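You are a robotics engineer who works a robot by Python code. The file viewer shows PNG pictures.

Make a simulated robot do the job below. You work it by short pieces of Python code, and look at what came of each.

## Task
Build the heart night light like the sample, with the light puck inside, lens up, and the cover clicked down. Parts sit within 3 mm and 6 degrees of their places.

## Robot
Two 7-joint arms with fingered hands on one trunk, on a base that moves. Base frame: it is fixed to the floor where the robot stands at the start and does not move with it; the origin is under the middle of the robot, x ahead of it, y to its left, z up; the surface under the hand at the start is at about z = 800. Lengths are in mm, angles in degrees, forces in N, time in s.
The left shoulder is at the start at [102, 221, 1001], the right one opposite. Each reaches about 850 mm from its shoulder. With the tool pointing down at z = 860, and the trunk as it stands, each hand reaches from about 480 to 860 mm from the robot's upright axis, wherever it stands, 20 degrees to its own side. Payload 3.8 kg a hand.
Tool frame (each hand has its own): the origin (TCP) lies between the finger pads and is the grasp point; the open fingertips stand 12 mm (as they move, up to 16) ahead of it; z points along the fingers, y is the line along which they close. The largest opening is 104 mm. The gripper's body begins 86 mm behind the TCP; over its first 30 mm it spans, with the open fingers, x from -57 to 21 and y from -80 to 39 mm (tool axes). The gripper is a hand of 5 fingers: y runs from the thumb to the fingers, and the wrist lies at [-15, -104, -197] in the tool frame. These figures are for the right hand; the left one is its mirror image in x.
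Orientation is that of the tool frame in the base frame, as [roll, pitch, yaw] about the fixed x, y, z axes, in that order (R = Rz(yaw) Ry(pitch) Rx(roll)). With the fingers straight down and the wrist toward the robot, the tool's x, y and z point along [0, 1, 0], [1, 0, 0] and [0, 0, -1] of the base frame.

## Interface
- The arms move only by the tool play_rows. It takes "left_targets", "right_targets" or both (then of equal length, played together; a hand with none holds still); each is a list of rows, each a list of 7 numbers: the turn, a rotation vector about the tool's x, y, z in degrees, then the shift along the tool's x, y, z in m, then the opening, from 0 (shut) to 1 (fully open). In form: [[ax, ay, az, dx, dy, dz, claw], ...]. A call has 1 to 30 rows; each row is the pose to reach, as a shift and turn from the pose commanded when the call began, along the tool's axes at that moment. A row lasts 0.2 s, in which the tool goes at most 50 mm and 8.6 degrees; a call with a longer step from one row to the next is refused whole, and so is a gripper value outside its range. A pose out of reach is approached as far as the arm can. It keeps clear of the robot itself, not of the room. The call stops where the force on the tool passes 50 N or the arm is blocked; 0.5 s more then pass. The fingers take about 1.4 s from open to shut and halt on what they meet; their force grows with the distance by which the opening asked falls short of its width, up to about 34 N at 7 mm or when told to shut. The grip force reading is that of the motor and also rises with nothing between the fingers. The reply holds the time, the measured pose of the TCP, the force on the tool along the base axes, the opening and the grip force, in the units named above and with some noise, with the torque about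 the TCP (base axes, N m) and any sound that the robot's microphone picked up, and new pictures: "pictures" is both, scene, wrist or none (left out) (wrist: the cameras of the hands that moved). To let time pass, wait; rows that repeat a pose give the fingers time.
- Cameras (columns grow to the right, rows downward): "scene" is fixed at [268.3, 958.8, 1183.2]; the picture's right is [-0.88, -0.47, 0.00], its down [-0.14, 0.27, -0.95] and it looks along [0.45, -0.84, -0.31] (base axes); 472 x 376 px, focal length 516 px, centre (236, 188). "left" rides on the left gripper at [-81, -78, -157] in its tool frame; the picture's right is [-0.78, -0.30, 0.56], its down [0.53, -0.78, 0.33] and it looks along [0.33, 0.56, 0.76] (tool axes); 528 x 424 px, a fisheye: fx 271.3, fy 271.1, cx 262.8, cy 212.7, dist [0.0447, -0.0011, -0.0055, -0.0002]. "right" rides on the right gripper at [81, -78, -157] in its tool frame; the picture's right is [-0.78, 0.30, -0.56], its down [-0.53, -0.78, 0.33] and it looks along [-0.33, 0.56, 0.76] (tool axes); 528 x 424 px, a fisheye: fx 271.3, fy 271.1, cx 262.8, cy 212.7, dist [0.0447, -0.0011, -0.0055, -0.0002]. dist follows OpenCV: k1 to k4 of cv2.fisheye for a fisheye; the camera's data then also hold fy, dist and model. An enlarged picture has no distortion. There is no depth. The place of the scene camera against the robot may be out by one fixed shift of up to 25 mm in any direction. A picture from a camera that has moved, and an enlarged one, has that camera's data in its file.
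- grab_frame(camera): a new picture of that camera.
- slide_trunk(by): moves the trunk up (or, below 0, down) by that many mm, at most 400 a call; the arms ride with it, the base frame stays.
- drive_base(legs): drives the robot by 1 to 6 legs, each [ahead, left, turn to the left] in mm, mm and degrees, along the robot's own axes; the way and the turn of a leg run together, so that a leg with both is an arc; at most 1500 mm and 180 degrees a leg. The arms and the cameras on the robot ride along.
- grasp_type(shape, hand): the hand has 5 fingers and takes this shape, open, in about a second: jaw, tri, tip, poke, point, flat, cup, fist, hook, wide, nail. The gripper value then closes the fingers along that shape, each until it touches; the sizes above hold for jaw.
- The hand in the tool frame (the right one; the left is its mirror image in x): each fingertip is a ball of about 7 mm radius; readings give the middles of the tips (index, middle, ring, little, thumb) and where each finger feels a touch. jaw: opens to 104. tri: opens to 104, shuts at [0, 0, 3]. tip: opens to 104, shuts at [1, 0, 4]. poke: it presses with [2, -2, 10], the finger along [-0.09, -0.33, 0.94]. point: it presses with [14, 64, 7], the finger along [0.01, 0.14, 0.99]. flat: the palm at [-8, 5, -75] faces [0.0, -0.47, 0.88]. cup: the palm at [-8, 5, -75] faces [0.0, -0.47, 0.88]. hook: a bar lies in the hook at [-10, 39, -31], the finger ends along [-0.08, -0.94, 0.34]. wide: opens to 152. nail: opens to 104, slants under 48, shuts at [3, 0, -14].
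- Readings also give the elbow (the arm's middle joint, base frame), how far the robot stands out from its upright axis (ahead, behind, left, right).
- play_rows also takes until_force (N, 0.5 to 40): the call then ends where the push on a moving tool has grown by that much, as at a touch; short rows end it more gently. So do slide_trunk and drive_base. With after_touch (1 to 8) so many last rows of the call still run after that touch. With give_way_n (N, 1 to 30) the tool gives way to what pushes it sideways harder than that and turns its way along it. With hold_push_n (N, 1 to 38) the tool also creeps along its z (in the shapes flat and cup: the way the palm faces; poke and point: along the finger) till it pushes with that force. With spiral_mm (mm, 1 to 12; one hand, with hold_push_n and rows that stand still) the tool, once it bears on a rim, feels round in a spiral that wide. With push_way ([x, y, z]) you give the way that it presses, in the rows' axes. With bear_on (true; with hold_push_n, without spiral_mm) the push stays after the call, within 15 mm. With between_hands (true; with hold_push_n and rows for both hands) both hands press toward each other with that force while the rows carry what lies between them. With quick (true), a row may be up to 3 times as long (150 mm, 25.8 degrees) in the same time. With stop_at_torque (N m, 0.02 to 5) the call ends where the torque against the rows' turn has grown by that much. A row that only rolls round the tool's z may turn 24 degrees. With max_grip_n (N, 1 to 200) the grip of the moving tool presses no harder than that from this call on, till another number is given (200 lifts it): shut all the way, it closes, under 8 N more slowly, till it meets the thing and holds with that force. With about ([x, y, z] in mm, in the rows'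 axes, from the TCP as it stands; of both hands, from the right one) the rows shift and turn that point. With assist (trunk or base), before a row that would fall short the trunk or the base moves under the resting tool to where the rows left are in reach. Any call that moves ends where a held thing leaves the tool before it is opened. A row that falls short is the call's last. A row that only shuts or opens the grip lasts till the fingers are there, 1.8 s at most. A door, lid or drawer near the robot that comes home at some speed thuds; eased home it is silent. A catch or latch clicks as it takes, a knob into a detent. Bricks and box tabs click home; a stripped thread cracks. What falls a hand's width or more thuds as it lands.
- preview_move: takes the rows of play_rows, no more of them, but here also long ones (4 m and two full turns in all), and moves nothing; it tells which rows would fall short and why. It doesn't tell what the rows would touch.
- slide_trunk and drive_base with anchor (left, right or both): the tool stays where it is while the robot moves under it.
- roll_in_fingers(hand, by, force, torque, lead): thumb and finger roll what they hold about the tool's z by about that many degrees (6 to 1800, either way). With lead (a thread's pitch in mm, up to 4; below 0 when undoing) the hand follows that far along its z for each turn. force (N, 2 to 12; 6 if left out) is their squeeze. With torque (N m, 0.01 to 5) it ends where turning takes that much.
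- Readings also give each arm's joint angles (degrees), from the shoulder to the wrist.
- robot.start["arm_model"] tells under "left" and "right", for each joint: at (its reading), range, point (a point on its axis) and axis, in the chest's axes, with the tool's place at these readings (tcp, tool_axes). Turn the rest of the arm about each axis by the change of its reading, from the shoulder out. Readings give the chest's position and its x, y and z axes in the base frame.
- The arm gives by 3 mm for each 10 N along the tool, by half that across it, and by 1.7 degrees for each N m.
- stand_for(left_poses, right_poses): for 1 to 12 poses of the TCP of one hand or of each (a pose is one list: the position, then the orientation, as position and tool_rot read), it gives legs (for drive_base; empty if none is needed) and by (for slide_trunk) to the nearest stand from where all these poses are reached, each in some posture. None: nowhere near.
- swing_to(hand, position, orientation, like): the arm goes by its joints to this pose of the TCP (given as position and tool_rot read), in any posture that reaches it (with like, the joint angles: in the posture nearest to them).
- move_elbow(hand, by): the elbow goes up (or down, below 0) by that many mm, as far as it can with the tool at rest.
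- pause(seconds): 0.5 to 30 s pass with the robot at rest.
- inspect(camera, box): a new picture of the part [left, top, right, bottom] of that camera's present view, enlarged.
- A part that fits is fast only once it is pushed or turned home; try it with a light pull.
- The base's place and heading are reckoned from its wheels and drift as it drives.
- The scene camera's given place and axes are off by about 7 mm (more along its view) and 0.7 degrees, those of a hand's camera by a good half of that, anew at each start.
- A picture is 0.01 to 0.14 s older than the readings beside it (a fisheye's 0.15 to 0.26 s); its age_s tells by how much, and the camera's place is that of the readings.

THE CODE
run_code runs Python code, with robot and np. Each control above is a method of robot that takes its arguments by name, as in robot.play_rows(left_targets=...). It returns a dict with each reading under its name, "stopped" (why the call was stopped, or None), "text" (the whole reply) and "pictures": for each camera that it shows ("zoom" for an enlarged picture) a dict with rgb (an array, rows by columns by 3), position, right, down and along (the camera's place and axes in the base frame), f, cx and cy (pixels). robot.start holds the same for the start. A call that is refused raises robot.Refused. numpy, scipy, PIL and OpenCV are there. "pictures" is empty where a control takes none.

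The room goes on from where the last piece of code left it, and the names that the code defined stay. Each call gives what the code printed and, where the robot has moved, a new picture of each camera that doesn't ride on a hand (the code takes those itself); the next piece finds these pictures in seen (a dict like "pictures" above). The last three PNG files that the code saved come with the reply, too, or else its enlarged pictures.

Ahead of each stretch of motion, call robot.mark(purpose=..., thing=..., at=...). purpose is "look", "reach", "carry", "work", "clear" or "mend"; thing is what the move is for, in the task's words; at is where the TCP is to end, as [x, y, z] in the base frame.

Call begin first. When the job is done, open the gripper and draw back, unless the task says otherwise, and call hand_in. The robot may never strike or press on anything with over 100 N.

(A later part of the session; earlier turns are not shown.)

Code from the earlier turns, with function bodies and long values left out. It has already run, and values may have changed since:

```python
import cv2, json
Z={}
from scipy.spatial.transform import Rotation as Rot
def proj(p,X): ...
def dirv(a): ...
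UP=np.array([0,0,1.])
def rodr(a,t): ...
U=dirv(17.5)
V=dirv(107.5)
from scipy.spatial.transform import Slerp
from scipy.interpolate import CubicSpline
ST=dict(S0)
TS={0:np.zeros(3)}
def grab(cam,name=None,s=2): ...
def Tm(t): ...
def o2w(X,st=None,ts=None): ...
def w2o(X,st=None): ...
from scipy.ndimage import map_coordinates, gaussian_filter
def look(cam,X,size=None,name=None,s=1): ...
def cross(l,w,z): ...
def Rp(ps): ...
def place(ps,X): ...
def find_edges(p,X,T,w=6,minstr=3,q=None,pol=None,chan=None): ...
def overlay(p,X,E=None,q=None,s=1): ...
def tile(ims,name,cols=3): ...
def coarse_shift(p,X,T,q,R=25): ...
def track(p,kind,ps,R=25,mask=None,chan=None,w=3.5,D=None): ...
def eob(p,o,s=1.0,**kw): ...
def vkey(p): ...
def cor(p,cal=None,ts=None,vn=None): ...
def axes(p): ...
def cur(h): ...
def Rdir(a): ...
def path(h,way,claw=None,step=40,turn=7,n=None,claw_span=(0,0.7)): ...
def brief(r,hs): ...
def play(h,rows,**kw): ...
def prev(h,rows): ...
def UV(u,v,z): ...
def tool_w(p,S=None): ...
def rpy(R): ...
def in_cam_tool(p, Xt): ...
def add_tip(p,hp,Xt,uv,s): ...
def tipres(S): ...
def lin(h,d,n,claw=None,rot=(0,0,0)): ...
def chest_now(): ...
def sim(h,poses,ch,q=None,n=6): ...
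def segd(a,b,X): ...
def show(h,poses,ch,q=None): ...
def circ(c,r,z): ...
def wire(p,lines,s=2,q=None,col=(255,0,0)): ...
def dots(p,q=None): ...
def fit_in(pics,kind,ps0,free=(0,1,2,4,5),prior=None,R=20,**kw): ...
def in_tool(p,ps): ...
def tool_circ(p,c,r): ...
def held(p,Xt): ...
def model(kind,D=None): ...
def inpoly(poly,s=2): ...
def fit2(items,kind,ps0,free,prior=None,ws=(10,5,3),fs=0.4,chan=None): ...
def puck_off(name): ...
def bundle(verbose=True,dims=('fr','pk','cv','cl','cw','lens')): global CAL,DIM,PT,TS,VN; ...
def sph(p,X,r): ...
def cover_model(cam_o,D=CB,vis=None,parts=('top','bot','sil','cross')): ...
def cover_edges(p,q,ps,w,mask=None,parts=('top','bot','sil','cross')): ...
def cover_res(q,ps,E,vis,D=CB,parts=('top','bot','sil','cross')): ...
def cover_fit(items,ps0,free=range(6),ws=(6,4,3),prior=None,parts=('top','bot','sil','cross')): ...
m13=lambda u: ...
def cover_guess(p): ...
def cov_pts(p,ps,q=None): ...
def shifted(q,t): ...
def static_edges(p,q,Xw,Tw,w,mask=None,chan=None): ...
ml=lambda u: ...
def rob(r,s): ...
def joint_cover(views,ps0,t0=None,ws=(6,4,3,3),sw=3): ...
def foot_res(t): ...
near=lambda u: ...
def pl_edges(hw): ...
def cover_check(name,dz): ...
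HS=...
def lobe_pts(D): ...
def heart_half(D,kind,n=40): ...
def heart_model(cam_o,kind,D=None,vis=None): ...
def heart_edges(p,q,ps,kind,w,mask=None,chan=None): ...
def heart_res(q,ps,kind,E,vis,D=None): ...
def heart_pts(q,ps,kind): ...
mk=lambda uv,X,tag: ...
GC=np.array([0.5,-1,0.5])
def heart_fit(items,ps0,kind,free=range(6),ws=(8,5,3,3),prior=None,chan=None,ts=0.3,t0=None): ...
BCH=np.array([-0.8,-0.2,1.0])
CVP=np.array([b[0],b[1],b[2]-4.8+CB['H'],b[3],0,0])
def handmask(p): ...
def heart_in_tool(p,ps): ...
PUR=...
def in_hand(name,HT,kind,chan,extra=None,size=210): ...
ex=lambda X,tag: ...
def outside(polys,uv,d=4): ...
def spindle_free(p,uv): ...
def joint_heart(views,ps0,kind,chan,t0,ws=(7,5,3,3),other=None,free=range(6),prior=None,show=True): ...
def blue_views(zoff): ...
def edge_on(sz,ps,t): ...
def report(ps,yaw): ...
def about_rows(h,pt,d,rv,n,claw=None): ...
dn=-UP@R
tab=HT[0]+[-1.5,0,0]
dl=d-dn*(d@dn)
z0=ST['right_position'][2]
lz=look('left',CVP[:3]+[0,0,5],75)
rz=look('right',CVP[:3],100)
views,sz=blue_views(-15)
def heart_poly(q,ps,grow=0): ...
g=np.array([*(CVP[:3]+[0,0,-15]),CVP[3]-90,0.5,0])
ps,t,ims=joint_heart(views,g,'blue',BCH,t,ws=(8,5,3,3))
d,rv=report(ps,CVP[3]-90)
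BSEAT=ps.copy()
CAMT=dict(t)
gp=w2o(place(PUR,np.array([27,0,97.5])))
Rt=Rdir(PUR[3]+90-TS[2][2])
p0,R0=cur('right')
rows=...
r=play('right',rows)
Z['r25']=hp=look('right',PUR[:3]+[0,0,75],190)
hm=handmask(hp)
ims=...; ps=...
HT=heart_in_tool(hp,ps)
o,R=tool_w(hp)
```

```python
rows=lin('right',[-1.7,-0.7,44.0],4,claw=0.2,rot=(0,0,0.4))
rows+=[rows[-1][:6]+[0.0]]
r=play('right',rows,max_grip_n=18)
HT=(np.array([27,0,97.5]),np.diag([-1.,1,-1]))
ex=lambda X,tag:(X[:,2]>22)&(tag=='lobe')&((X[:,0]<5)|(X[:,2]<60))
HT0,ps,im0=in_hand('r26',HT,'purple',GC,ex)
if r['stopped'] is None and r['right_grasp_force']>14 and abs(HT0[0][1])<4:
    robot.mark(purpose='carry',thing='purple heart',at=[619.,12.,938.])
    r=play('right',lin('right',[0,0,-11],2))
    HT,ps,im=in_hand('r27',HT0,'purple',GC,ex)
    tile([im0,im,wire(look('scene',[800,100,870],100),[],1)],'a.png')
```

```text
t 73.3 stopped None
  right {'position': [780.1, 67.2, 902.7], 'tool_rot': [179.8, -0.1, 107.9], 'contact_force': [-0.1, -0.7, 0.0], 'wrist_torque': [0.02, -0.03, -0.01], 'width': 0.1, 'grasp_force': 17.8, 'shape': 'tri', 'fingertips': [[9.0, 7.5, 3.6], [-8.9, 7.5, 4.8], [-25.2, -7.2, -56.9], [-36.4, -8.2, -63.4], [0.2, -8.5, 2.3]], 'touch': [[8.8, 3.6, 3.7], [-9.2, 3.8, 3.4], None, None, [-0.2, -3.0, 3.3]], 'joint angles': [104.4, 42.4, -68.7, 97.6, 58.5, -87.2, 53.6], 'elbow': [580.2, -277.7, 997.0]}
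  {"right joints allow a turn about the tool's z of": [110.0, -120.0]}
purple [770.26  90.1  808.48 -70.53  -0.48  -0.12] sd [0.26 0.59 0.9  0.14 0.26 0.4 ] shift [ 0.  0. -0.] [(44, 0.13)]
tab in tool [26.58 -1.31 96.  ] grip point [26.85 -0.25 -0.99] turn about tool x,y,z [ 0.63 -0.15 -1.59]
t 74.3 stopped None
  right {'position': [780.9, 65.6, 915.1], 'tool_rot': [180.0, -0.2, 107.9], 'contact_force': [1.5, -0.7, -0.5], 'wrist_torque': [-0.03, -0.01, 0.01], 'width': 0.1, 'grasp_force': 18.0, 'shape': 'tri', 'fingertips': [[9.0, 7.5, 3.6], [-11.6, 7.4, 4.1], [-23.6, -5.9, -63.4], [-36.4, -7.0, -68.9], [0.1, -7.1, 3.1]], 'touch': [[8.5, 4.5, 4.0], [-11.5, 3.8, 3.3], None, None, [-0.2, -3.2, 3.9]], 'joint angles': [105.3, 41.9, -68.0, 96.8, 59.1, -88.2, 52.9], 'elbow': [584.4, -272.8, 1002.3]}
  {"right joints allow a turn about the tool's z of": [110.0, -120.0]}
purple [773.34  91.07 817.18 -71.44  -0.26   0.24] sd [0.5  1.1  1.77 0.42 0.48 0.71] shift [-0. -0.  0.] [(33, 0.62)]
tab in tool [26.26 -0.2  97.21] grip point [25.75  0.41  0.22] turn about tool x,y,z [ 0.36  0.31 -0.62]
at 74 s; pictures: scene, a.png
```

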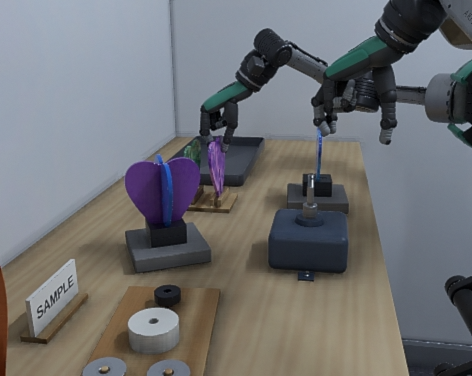

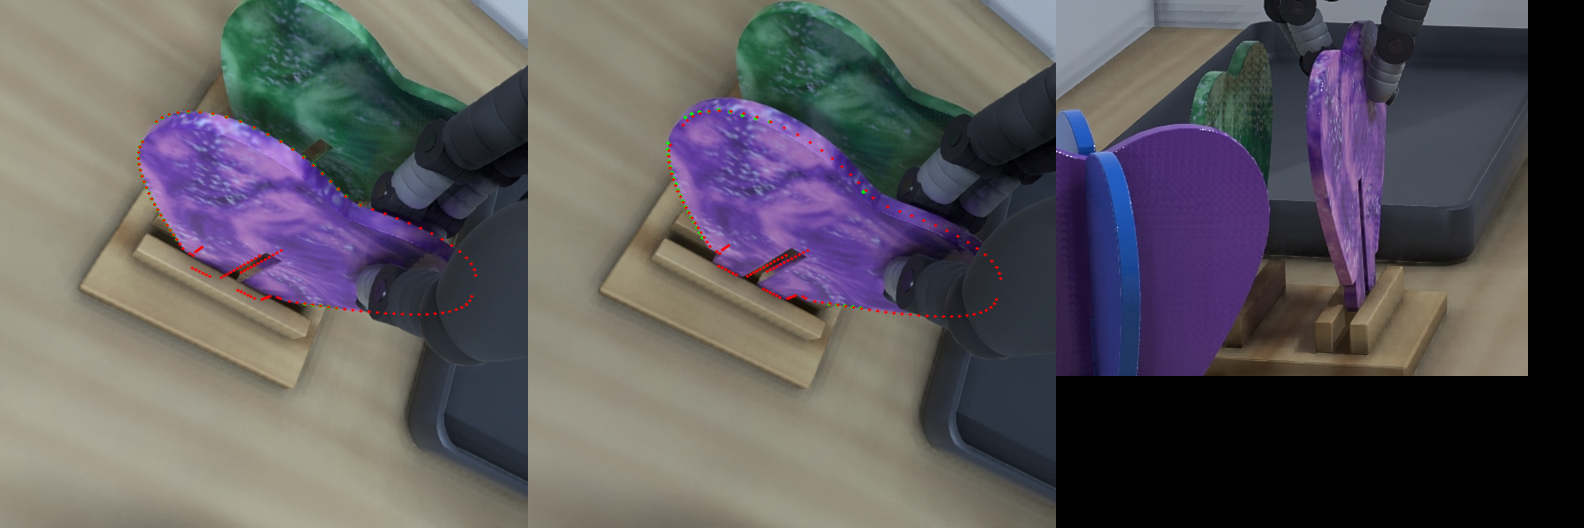

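```python
def cur_heart(HT,p=None):
    p0=p or grab('right'); o,R=tool_w(p0); Rh=R@HT[1]; e=Rot.from_matrix(Rh).as_euler('xyz',degrees=True)
    return np.array([*(o+R@HT[0]),e[2],e[0],e[1]])
def purple_score(p):
    s=gaussian_filter(np.asarray(p['rgb']).astype(float),(1,1,0)); return np.clip((np.minimum(s[...,0],s[...,2])-s[...,1])/12,0,1)
def blue_score(p):
    s=gaussian_filter(np.asarray(p['rgb']).astype(float),(1,1,0)); return np.clip((s[...,2]-s[...,0]-25)/25,0,1)
def segpic(p,kind):
    q=dict(p); q.pop('sm',None); sc=(purple_score if kind=='purple' else blue_score)(p); q['rgb']=np.repeat((sc*255)[...,None],3,2); return q
hp=Z['r27']; hm=handmask(hp); g=cur_heart(HT0,hp)
ps,ims=heart_fit([(segpic(hp,'purple'),cor(hp),lambda uv,X,tag:hm(uv)&ex(X,tag))],g,'purple',ws=(20,12,6),ts=0.001,prior=[3,3,2,5,3,2])
ps,ims=heart_fit([(hp,cor(hp),lambda uv,X,tag:hm(uv)&ex(X,tag))],ps,'purple',ws=(4,3,3),chan=GC,ts=0.001,prior=[3,3,2,5,3,2])
HT=heart_in_tool(hp,ps)
lz=look('left',ps[:3]+[0,0,70],90); sz=look('scene',ps[:3]+[0,0,70],100)
ps2,ims2=heart_fit([(lz,shifted(cor(lz),CAMT['left']),lambda uv,X,tag:(X[:,2]>10)&((X[:,0]<5)|(X[:,2]<70))),(sz,cor(sz),lambda uv,X,tag:(X[:,2]>10)&(tag!='slot')&((X[:,0]<5)|(X[:,2]<70)))],ps,'purple',ws=(10,6,3,3),chan=GC,ts=0.4,prior=[3,3,2,5,3,2])
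tile(ims+ims2,'a.png')
```

```text
purple [770.61  92.21 820.09 -72.34  -2.19   0.17] sd [0.23 0.59 0.83 0.15 0.28 0.4 ] shift [ 0. -0. -0.] [(44, 0.19)]
purple [771.13  92.17 819.65 -72.08  -2.2    0.29] sd [0.23 0.59 0.85 0.16 0.28 0.4 ] shift [-0.  0.  0.] [(44, 0.11)]
tab in tool [27.98 -1.96 94.74] grip point [27.38  1.93 -2.18] turn about tool x,y,z [2.3  0.36 0.01]
purple [770.89  91.51 818.3  -73.22  -2.74   0.62] sd [0.45 0.44 0.4  0.11 0.14 0.16] shift [-0.   -0.06  0.45  0.01  0.07 -0.4 ] [(82, 0.59), (60, 0.2)]
at 74 s; pictures: a.png
```

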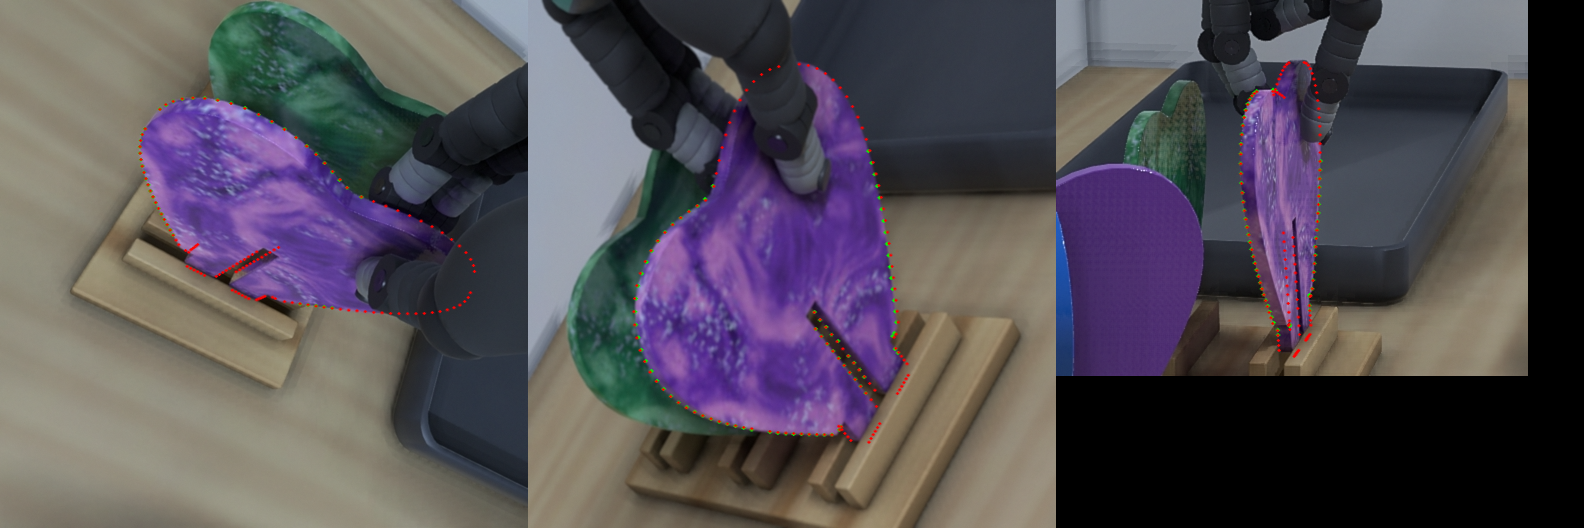

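```python
p0,R0=cur('right')
Rh=rodr(UP,np.radians(CVP[3]-TS[2][2]))   # purple's width axis along the base's front-back line
Rt=Rh@HT[1].T
tgt=w2o(np.array([CVP[0],CVP[1],BSEAT[2]+128]))-Rt@HT[0]; print(tgt,rpy(Rt),o2w(tgt)@U,o2w(tgt)@V)
sl=Slerp([0,1],Rot.from_matrix([R0,Rt])); u0=o2w(p0)@U; v0=o2w(p0)@V; v1=o2w(tgt)@V
way=[(p0+[0,0,35],None),(w2o(UV(u0-22,v0,1010)),sl(0.25).as_matrix()),(w2o(UV(695,v1,1062)),sl(0.62).as_matrix()),(w2o(UV(640,v1,1074)),sl(0.9).as_matrix()),(tgt,Rt)]
rows=path('right',way,step=30,turn=7.5); prev('right',rows)
for r_ in rows:
    Rr=R0@Rot.from_rotvec(np.radians(r_[:3])).as_matrix(); pp=p0+R0@np.array(r_[3:6])*1000
    tb=o2w(pp+Rr@HT[0]); lb_=o2w(pp+Rr@(HT[0]+HT[1]@[-59,0,85])); print(np.array([tb@U,tb@V,tb[2]]),np.array([lb_@U,lb_@V,lb_[2]]),round(rpy(Rr)[2]-90))
```

```text
[ 620.5   10.1 1063.9] [ 177.7    0.4 -157.7] 593.6084933563898 -177.88136627301282
17 rows; every row is in reach
right fingertips at the last pose, as now bent (base frame): [[609.0, 14.0, 1060.0], [628.0, 21.0, 1060.0], [645.0, 11.0, 1127.0], [656.0, 15.0, 1132.0], [623.0, 4.0, 1060.0]]
[ 761.2 -145.1  831.8] [764.3 -86.9 917.3] 18
[ 761.1 -145.1  857.3] [764.2 -86.9 942.8] 18
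[ 753.8 -145.2  882. ] [751.  -87.1 967.6] 23
[ 744.2 -145.7  896.5] [734.1 -88.6 982.2] 31
[ 734.4 -146.7  908.6] [717.  -91.5 994.3] 38
[ 723.9 -148.4  921.6] [ 699.7  -95.8 1007.4] 45
[ 713.  -150.8  934.7] [ 682.2 -101.9 1020.5] 52
[ 701.6 -153.9  946.7] [ 664.8 -109.3 1032.5] 59
[ 689.7 -157.4  956.9] [ 647.4 -117.8 1042.7] 66
[ 677.2 -160.9  964.7] [ 630.1 -127.1 1050.5] 73
[ 664.1 -164.3  969.8] [ 613.  -136.7 1055.5] 80
[ 650.7 -167.4  974.1] [ 596.4 -146.4 1059.6] 87
[ 635.7 -170.3  977.4] [ 579.  -156.4 1062.8] -266
[ 617.2 -173.3  979.1] [ 558.9 -166.7 1064.4] -259
[ 591.1 -176.3  975.8] [ 532.3 -176.5 1060.9] -252
[ 572.9 -177.8  970.9] [ 514.1 -181.5 1055.9] -249
[ 566.2 -178.3  969. ] [ 507.4 -183.2 1054. ] -248
at 74 s; pictures: scene
```

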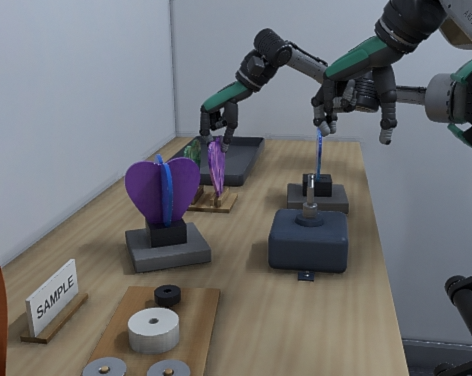

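```python
r=play('right',rows)
g=cur_heart(HT); print(g)
Z['r28']=hp=look('right',place(g,np.array([0,0,20.])),250); Z['l28']=look('left',CVP[:3]+[0,0,100],190); Z['s28']=look('scene',CVP[:3]+[0,0,90],160)
tile([overlay(p,np.vstack([heart_pts(shifted(cor(p),tt),g,'purple'),heart_pts(shifted(cor(p),tt),BSEAT,'blue')]),q=shifted(cor(p),tt)) for p,tt in((hp,np.zeros(3)),(Z['l28'],CAMT['left']),(Z['s28'],CAMT['scene']))],'a.png')
```

```text
t 78.2 stopped None
  right {'position': [619.6, 11.0, 1063.8], 'tool_rot': [177.5, 0.3, -157.7], 'contact_force': [-1.0, -0.2, -0.2], 'wrist_torque': [0.02, 0.0, -0.01], 'width': 0.1, 'grasp_force': 18.3, 'shape': 'tri', 'fingertips': [[9.5, 7.1, 3.8], [-6.0, 6.5, 3.6], [-24.8, -3.8, -64.8], [-37.0, -6.4, -70.6], [0.5, -8.1, 3.0]], 'touch': [[8.2, 2.4, 3.7], [-6.1, 2.9, 4.1], None, None, [0.3, -3.0, 4.3]], 'joint angles': [105.9, 44.3, -41.7, 94.3, 116.9, -103.1, -27.8], 'elbow': [573.9, -292.3, 1017.3]}
  {"right joints allow a turn about the tool's z of": [170.0, -50.0]}
[592.    1.2 968.6  22.4   0.2  -0. ]
at 78 s; pictures: scene, a.png
```

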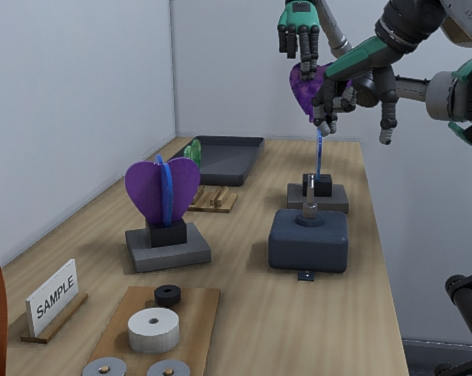

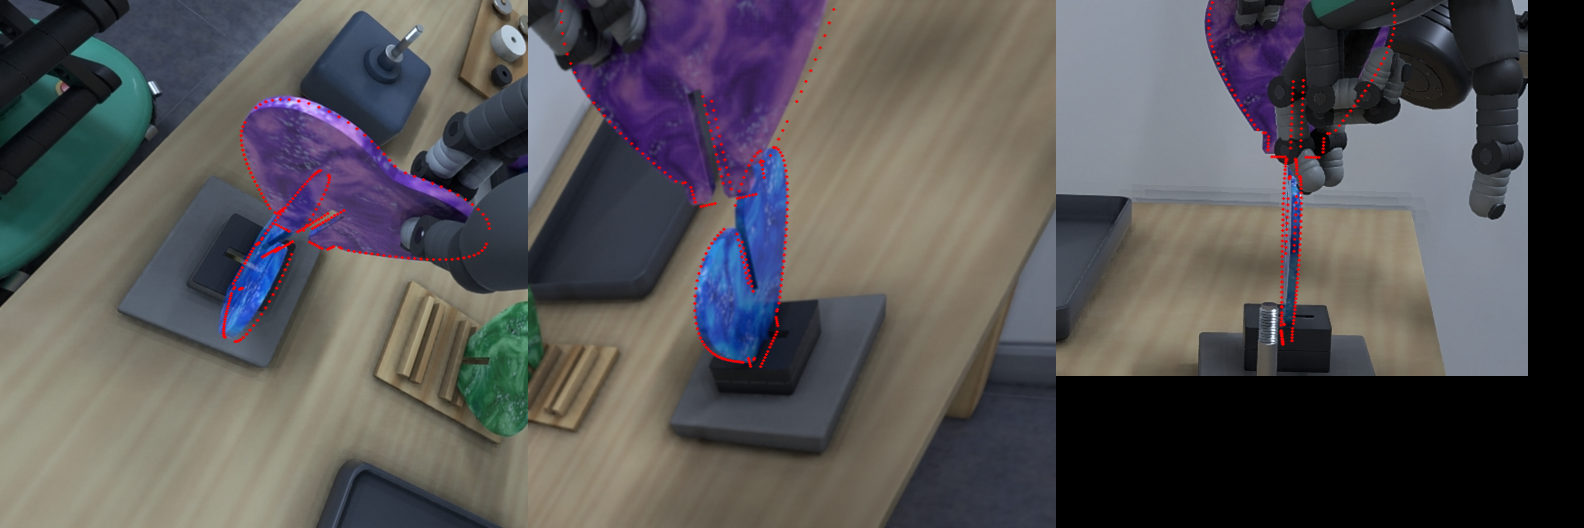

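```python
lzb=look('left',CVP[:3]+[0,0,40],125); szb=look('scene',CVP[:3]+[0,0,35],100); rzb=look('right',CVP[:3]+[0,0,45],100)
t=dict(CAMT); t['right']=np.zeros(6)
gP=g.copy()
def not_under(ps_other,k,p):
    return lambda uv:outside(heart_poly(shifted(cor(p),t[k]),ps_other),uv,8)
nl,nr=not_under(gP,'left',lzb),not_under(gP,'right',rzb)
vb={'left':[(lzb,lambda uv,X,tag:(tag=='lobe')&(X[:,2]>18)&nl(uv),True)],'scene':[(szb,lambda uv,X,tag:(tag=='lobe')&(X[:,2]>20)&(X[:,2]<75)&(X[:,0]>0)&False,True)],'right':[(rzb,lambda uv,X,tag:(tag=='lobe')&(X[:,2]>18)&nr(uv),True)]}
vb['scene']=[(szb,False,True)]
B2,t,ims=joint_heart(vb,BSEAT,'blue',BCH,t,ws=(12,8,5,3,3),other=gP,prior=[0.5,0.5,0.3,1,2,1])
tile(ims+[cv2.resize(edge_on(szb,B2,t),None,fx=0.7,fy=0.7,interpolation=cv2.INTER_AREA)],'a.png',2)
def purple_views(g,zr=120,zl=110):
    rw=look('right',place(g,np.array([0,0,65.])),230); rz=look('right',0.5*(g[:3]+CVP[:3])+[0,0,10],zr)
    lw=look('left',0.5*(g[:3]+CVP[:3])+[0,0,45],190); lz=look('left',g[:3]+[0,0,12],zl); sz=look('scene',g[:3]+[0,0,25],90)
    return rw,rz,lw,lz,sz
pv=purple_views(gP)
tile([overlay(segpic(p,'purple'),heart_pts(shifted(cor(p),t[p['cam']]),gP,'purple'),q=shifted(cor(p),t[p['cam']])) for p in pv],'b.png',3)
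```

```text
pose [593.32  -0.14 840.94 -67.97   0.1   -0.08] sd [0.16 0.26 0.21 0.1  0.1  0.21] 
 {'left': array([ 0.35,  1.37, -0.79, -0.05,  0.12,  0.06]), 'scene': array([-0.02,  0.03,  0.21, -0.  , -0.  ,  0.  ]), 'right': array([ 2.43,  0.55, -0.4 ,  0.02, -0.15,  0.  ])} 
 [('left', 'h', 67, 0.19), ('left', 'c', 89, 0.18), ('scene', 'c', 80, 0.31), ('right', 'h', 45, 0.15), ('right', 'c', 80, 0.33)]
at 78 s; pictures: a.png, b.png
```

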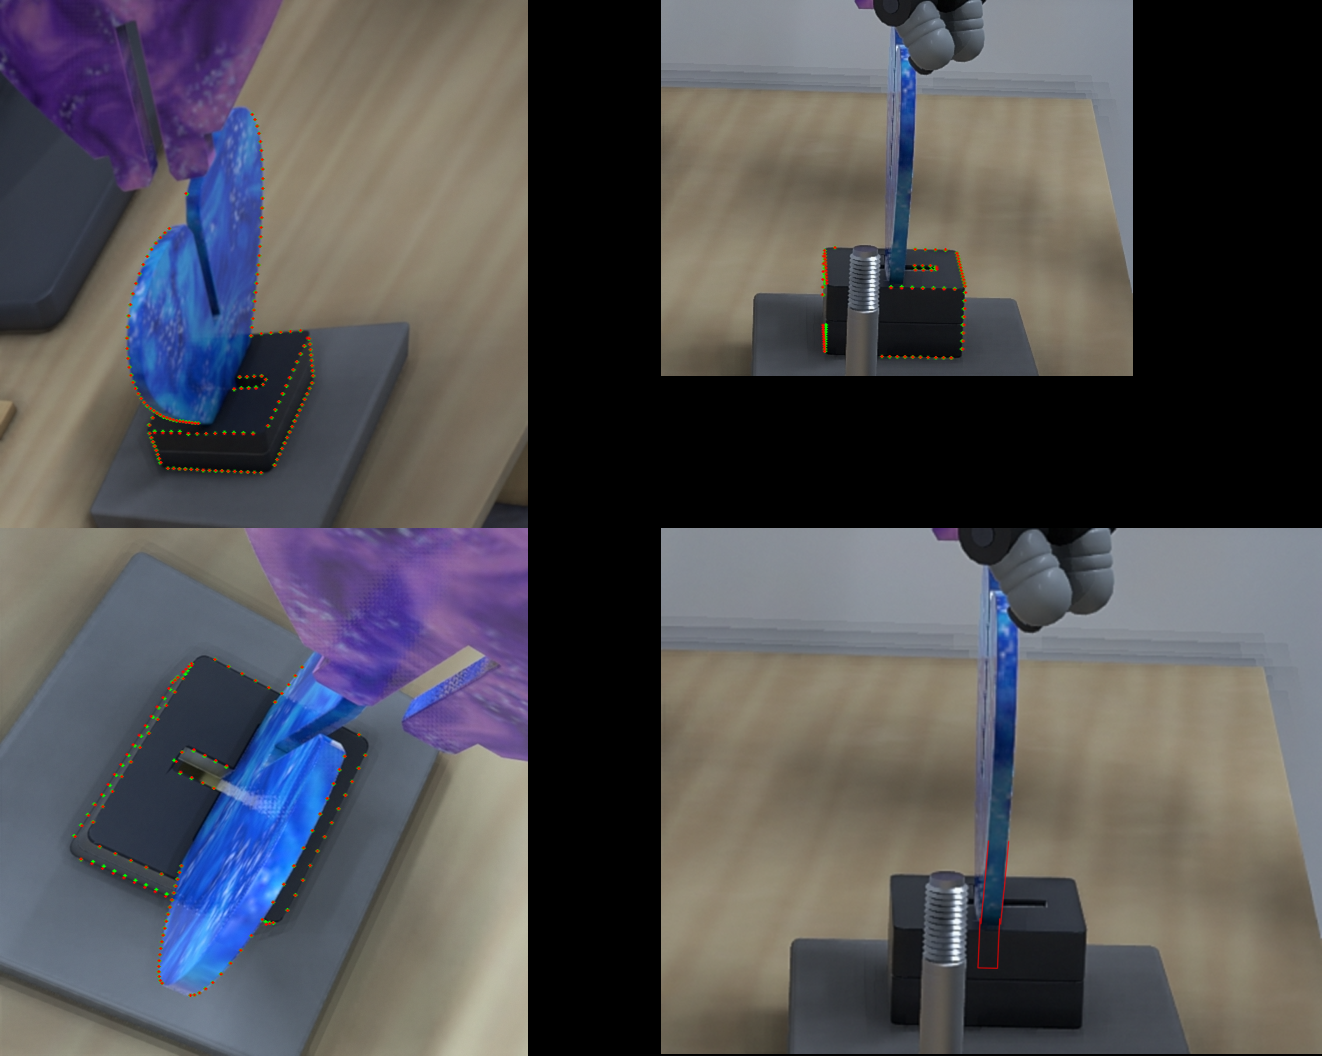

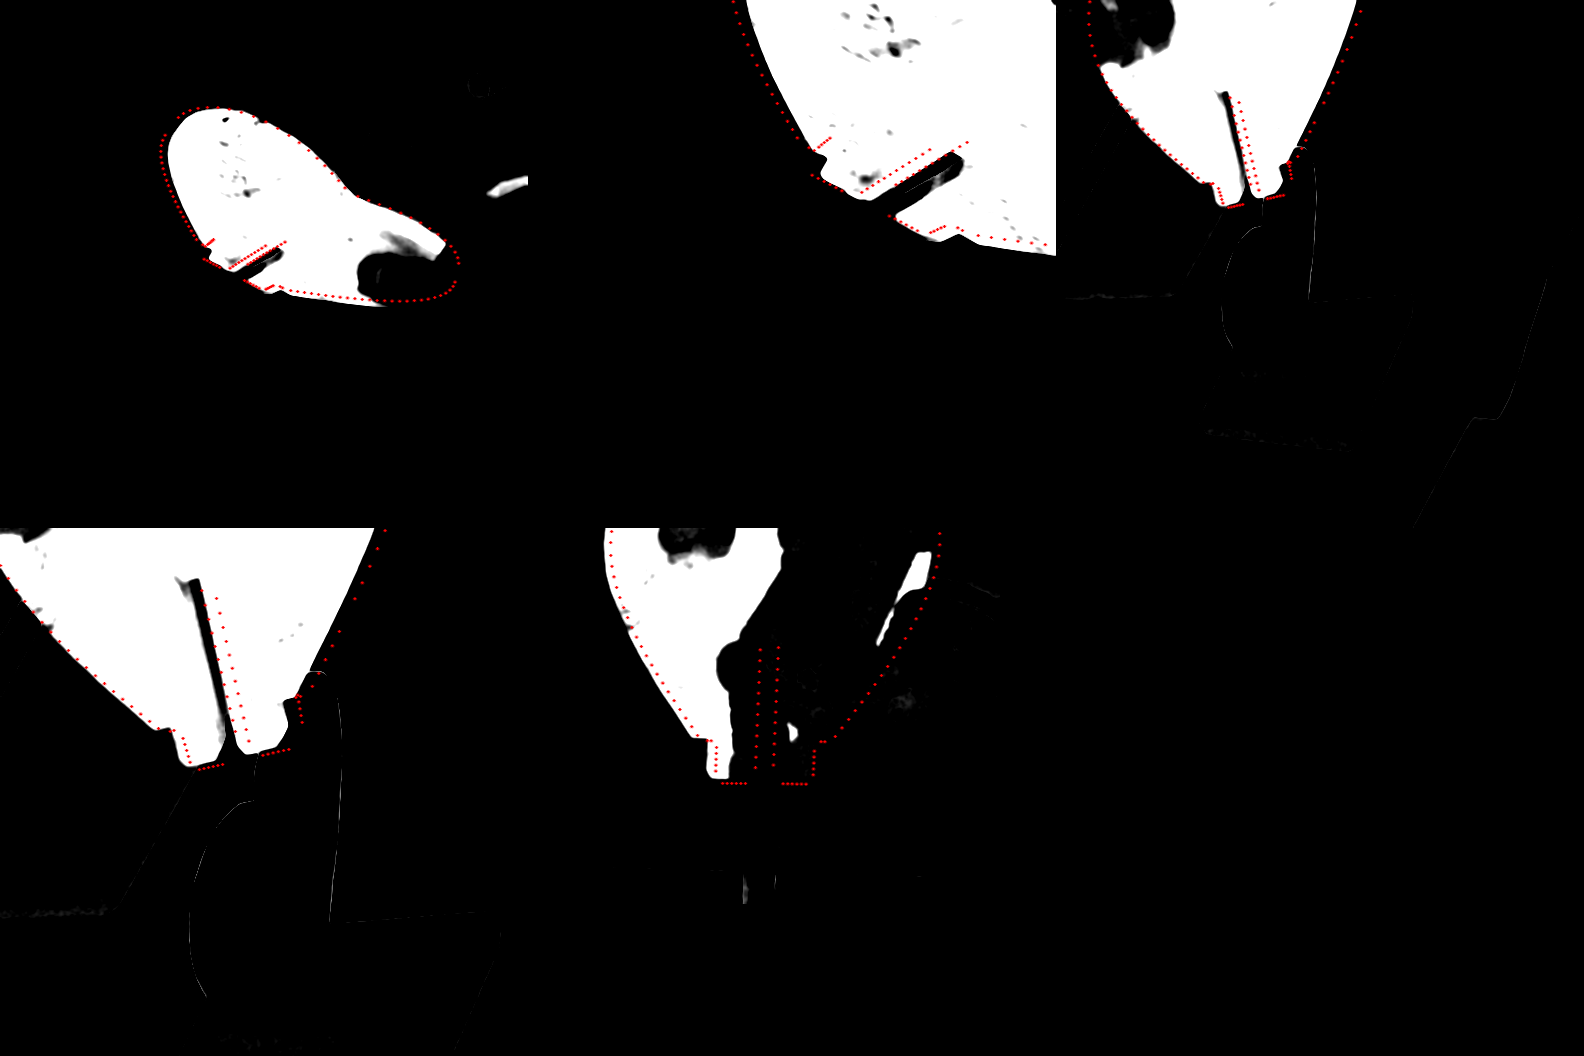

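```python
BSEAT=B2.copy(); CAMT=dict(t)
def behind_blue(q,ps,X):
    # true where a point of the purple heart is hidden by the blue one
    Xw=place(ps,X); a=(q['position']-BSEAT[:3])@Rp(BSEAT); c=(Xw-BSEAT[:3])@Rp(BSEAT)
    Pp=lobe_pts(HS); o=np.vstack([Pp,Pp[::-1]*[-1,1]]).astype(np.float32).reshape(-1,1,2); hid=np.zeros(len(X),bool)
    for y in(-3,0,3):
        s=(y-a[1])/(c[:,1]-a[1]+1e-9); h=a+(c-a)*s[:,None]
        hid|=np.array([0<s_<1.004 and cv2.pointPolygonTest(o,(float(u[0]),float(u[2])),True)>-2 for s_,u in zip(s,h)])
    return hid|(Xw[:,2]<CVP[2]+1.5)
def purple_fit(g,t,first=(16,9,5)):
    rw,rz,lw,lz,sz=purple_views(g); rb=look('right',CVP[:3]+[0,0,25],130); lb=look('left',CVP[:3]+[0,0,20],100)
    Q={id(p):shifted(cor(p),t[p['cam']]) for p in(rw,rz,lw,lz,sz,rb,lb)}
    def mk(p,fn): return lambda uv,X,tag:fn(uv,X,tag)&~behind_blue(Q[id(p)],g,X)
    hm=handmask(rw)
    lowz=lambda X,tag:(tag!='bot')&(tag!='sh')
    ytop=proj(Q[id(sz)],UV(566,-179,966))[0][1]
    m=[(rw,mk(rw,lambda uv,X,tag:hm(uv)&(tag=='lobe')&((X[:,0]<5)|(X[:,2]<60)))),(rz,mk(rz,lambda uv,X,tag:(tag!='slot')&(X[:,2]<60))),
       (lw,mk(lw,lambda uv,X,tag:(tag=='lobe')&((X[:,0]<5)|(X[:,2]<80)))),(lz,mk(lz,lambda uv,X,tag:(tag!='slot')&(X[:,2]<80))),
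       (sz,mk(sz,lambda uv,X,tag:(tag!='slot')&spindle_free(sz,uv)&(X[:,2]<90)&((X[:,0]>17)|(uv[:,1]>ytop+25))&(tag!='bot')))]
    ps,_=heart_fit([(segpic(p,'purple'),Q[id(p)],k) for p,k in m],g,'purple',ws=first,ts=0.5,prior=[4,4,3,4,3,3])
    g=ps
    bm=lambda uv,X,tag:(tag=='lobe')&(X[:,2]>20)
    views={'right':[(m[0][0],m[0][1],False),(m[1][0],m[1][1],False),(rb,False,True,lambda uv,X,tag:bm(uv,X,tag)&(X[:,0]>0))],
           'left':[(m[2][0],m[2][1],False),(m[3][0],m[3][1],False),(lb,False,True,lambda uv,X,tag:bm(uv,X,tag)&(X[:,0]<0))],
           'scene':[(m[4][0],m[4][1],True)]}
    ps,t2,ims=joint_heart(views,ps,'purple',GC,t,ws=(7,4,3,3),other=BSEAT)
    tile(ims[:6],'a.png',3); tile([cv2.resize(ims[6],None,fx=1.5,fy=1.5)],'b.png')
    R=cur('right')[1]; c=np.array([CVP[0],CVP[1],0])
    def lat(X): return (c-X*[1,1,0])@np.array([dirv(CVP[3]+180),dirv(CVP[3]+90),UP]).T
    rv=np.degrees(Rot.from_matrix(rodr(UP,np.radians(CVP[3]))@Rp(ps).T).as_rotvec())@R
    with np.printoptions(precision=2): print('height over seat',round(ps[2]-BSEAT[2],1),'axis - tab',lat(ps[:3])[:2],'axis - slot top',lat(place(ps,np.array([0,0,56.])))[:2],'turn needed',rv)
    o,Rr=tool_w(rw); o=o+t2['right'][:3]
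    return ps,t2,rv,((ps[:3]-o)@Rr,Rr.T@Rp(ps))
ps,t,rv,HT=purple_fit(gP,t); print(HT[0])
```

```text
purple [595.68   1.97 969.13  20.75   0.11  -0.9 ] sd [0.29 0.29 0.31 0.1  0.13 0.09] shift [ 0.2   0.36 -0.34  0.21  0.15  0.11 -0.21 -0.25  0.1  -0.24 -0.2  -0.06 -0.02 -0.07  0.18] [(48, 0.27), (41, 0.46), (32, 0.14), (53, 0.44), (28, 0.23)]
pose [595.61   2.03 969.42  20.75   0.4   -0.7 ] sd [0.15 0.12 0.18 0.13 0.12 0.09] 
 {'right': array([ 2.51,  0.41,  0.06,  0.04, -0.14, -0.07]), 'left': array([ 0.12,  1.41, -0.77, -0.01,  0.08,  0.02]), 'scene': array([ 0.1 , -0.02,  0.35, -0.  , -0.  ,  0.  ])} 
 [('right', 'h', 48, 0.18), ('right', 'h', 40, 0.33), ('right', 'o', 39, 0.18), ('right', 'c', 78, 0.34), ('left', 'h', 32, 0.24), ('left', 'h', 49, 0.32), ('left', 'o', 39, 0.34), ('left', 'c', 89, 0.3), ('scene', 'h', 28, 0.14)]
height over seat 128.5 axis - tab [ 2.58 -0.93] axis - slot top [ 1.89 -0.56] turn needed [ 0.38  0.77 -1.44]
[26.8 -2.  93.9]
at 78 s; pictures: a.png, b.png
```

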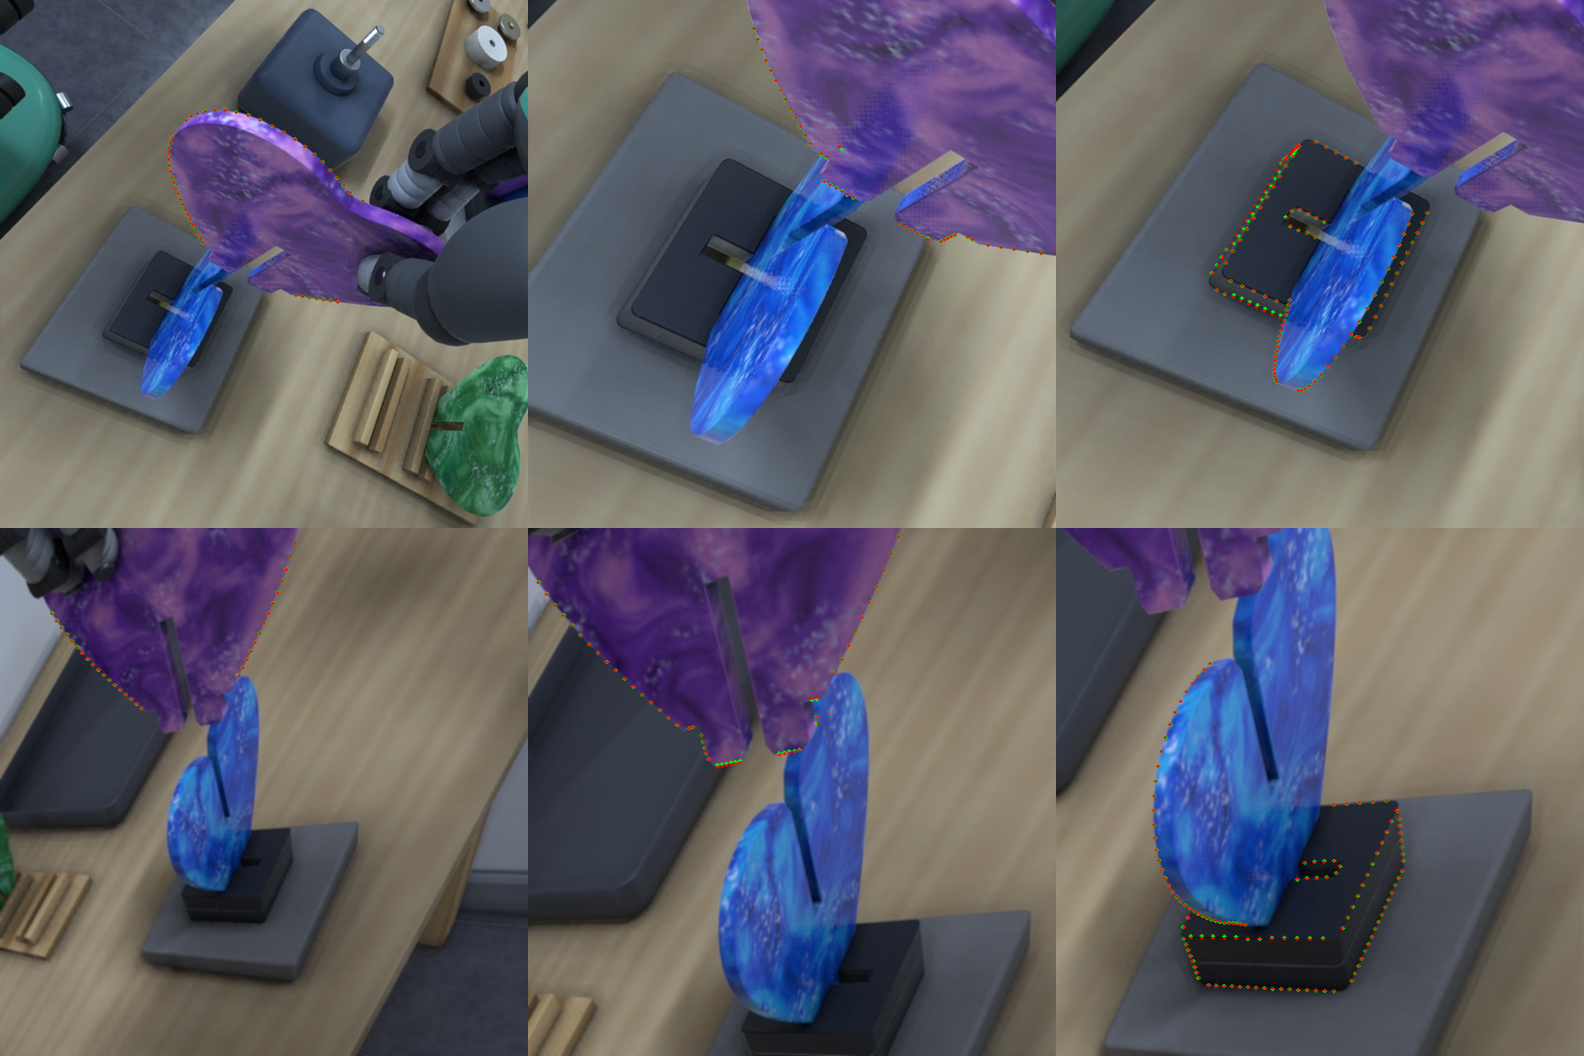

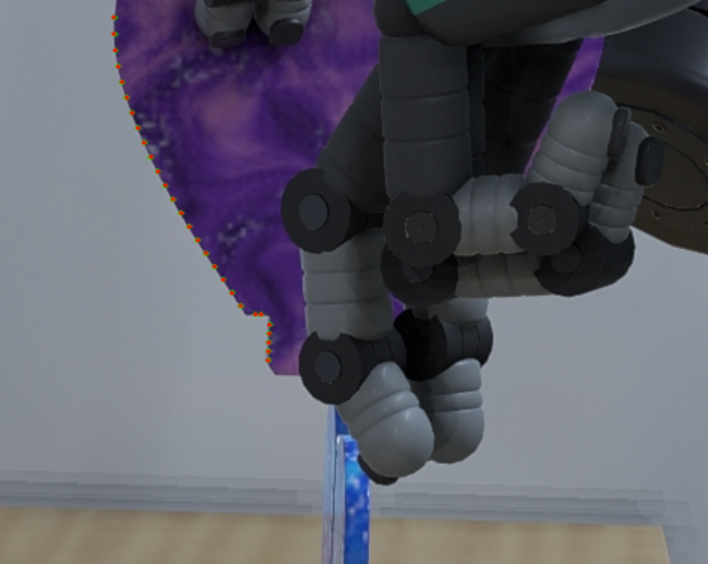

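```python
def plan_down(ps,rv,HT,hs):
    R=cur('right')[1]; dn=-UP@R
    ax=np.array([0.5*(CVP[0]+BSEAT[0]),0.5*(CVP[1]+BSEAT[1]),ps[2]]); dl=(ax-ps[:3])@R; h0=ps[2]-BSEAT[2]; rows=[]
    for k,h in hs:
        r_=np.array(rv)*k; s_=dl*k+dn*(h0-h)+HT[0]-Rot.from_rotvec(np.radians(r_)).apply(HT[0])
        rows.append([*r_.tolist(),*(s_/1000).tolist(),0.0])
    return rows
rows=plan_down(ps,rv,HT,[(0.6,125),(1,118),(1,108),(1,95),(1,82),(1,70),(1,63),(1,61)])
r=play('right',rows,until_force=3)
g=np.array([BSEAT[0],BSEAT[1],BSEAT[2]+61,CVP[3],0,0])
t['right']=np.array([*(g[:3]-cur_heart(HT)[:3]),0,0,0])
ps,t,rv,HT=purple_fit(g,t,first=(10,6,4)); print(HT[0])
```

```text
t 81.7 stopped None
  right {'position': [618.3, 7.8, 994.5], 'tool_rot': [178.1, -0.2, -156.3], 'contact_force': [0.4, 0.1, -0.6], 'wrist_torque': [0.03, 0.01, -0.05], 'width': 0.1, 'grasp_force': 17.8, 'shape': 'tri', 'fingertips': [[8.8, 7.2, 3.7], [-8.3, 7.7, 5.1], [-24.8, -3.8, -64.8], [-37.0, -6.4, -70.6], [-1.6, -8.0, 3.6]], 'touch': [[8.2, 3.1, 4.0], [-7.9, 4.3, 3.8], None, None, [-0.2, -3.0, 3.4]], 'joint angles': [96.8, 50.1, -43.0, 102.3, 115.9, -97.3, -32.5], 'elbow': [564.9, -317.7, 985.6]}
  {"right joints allow a turn about the tool's z of": [230.0, -110.0]}
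purple [594.51   1.5  902.07  24.3    1.33  -0.78] sd [0.27 0.28 0.3  0.1  0.11 0.08] shift [ 0.27 -0.03 -0.07  0.44 -0.13  0.1   0.21  0.37 -0.79  0.06  0.41 -0.42 -0.99 -0.65  1.17] [(46, 0.21), (35, 0.51), (57, 0.3), (42, 0.39), (47, 0.32)]
pose [595.76   0.47 900.66  24.26   1.57  -0.57] sd [0.12 0.13 0.14 0.12 0.12 0.1 ] 
 {'right': array([ 0.71,  0.15,  0.32, -0.  , -0.13, -0.11]), 'left': array([ 0.57,  2.  , -2.31, -0.23,  0.1 ,  0.08]), 'scene': array([-0.01, -0.04,  0.31, -0.  , -0.  ,  0.  ])} 
 [('right', 'h', 46, 0.22), ('right', 'h', 34, 0.19), ('right', 'o', 33, 0.78), ('right', 'c', 46, 0.25), ('left', 'h', 58, 0.23), ('left', 'h', 36, 0.42), ('left', 'o', 17, 2.45), ('left', 'c', 89, 0.18), ('scene', 'h', 47, 0.25), ('scene', 'c', 30, 0.21)]
height over seat 59.7 axis - tab [2.13 0.58] axis - slot top [1.63 2.13] turn needed [1.56 0.51 2.07]
[24.7 -0.9 94. ]
at 82 s; pictures: scene, a.png, b.png
```

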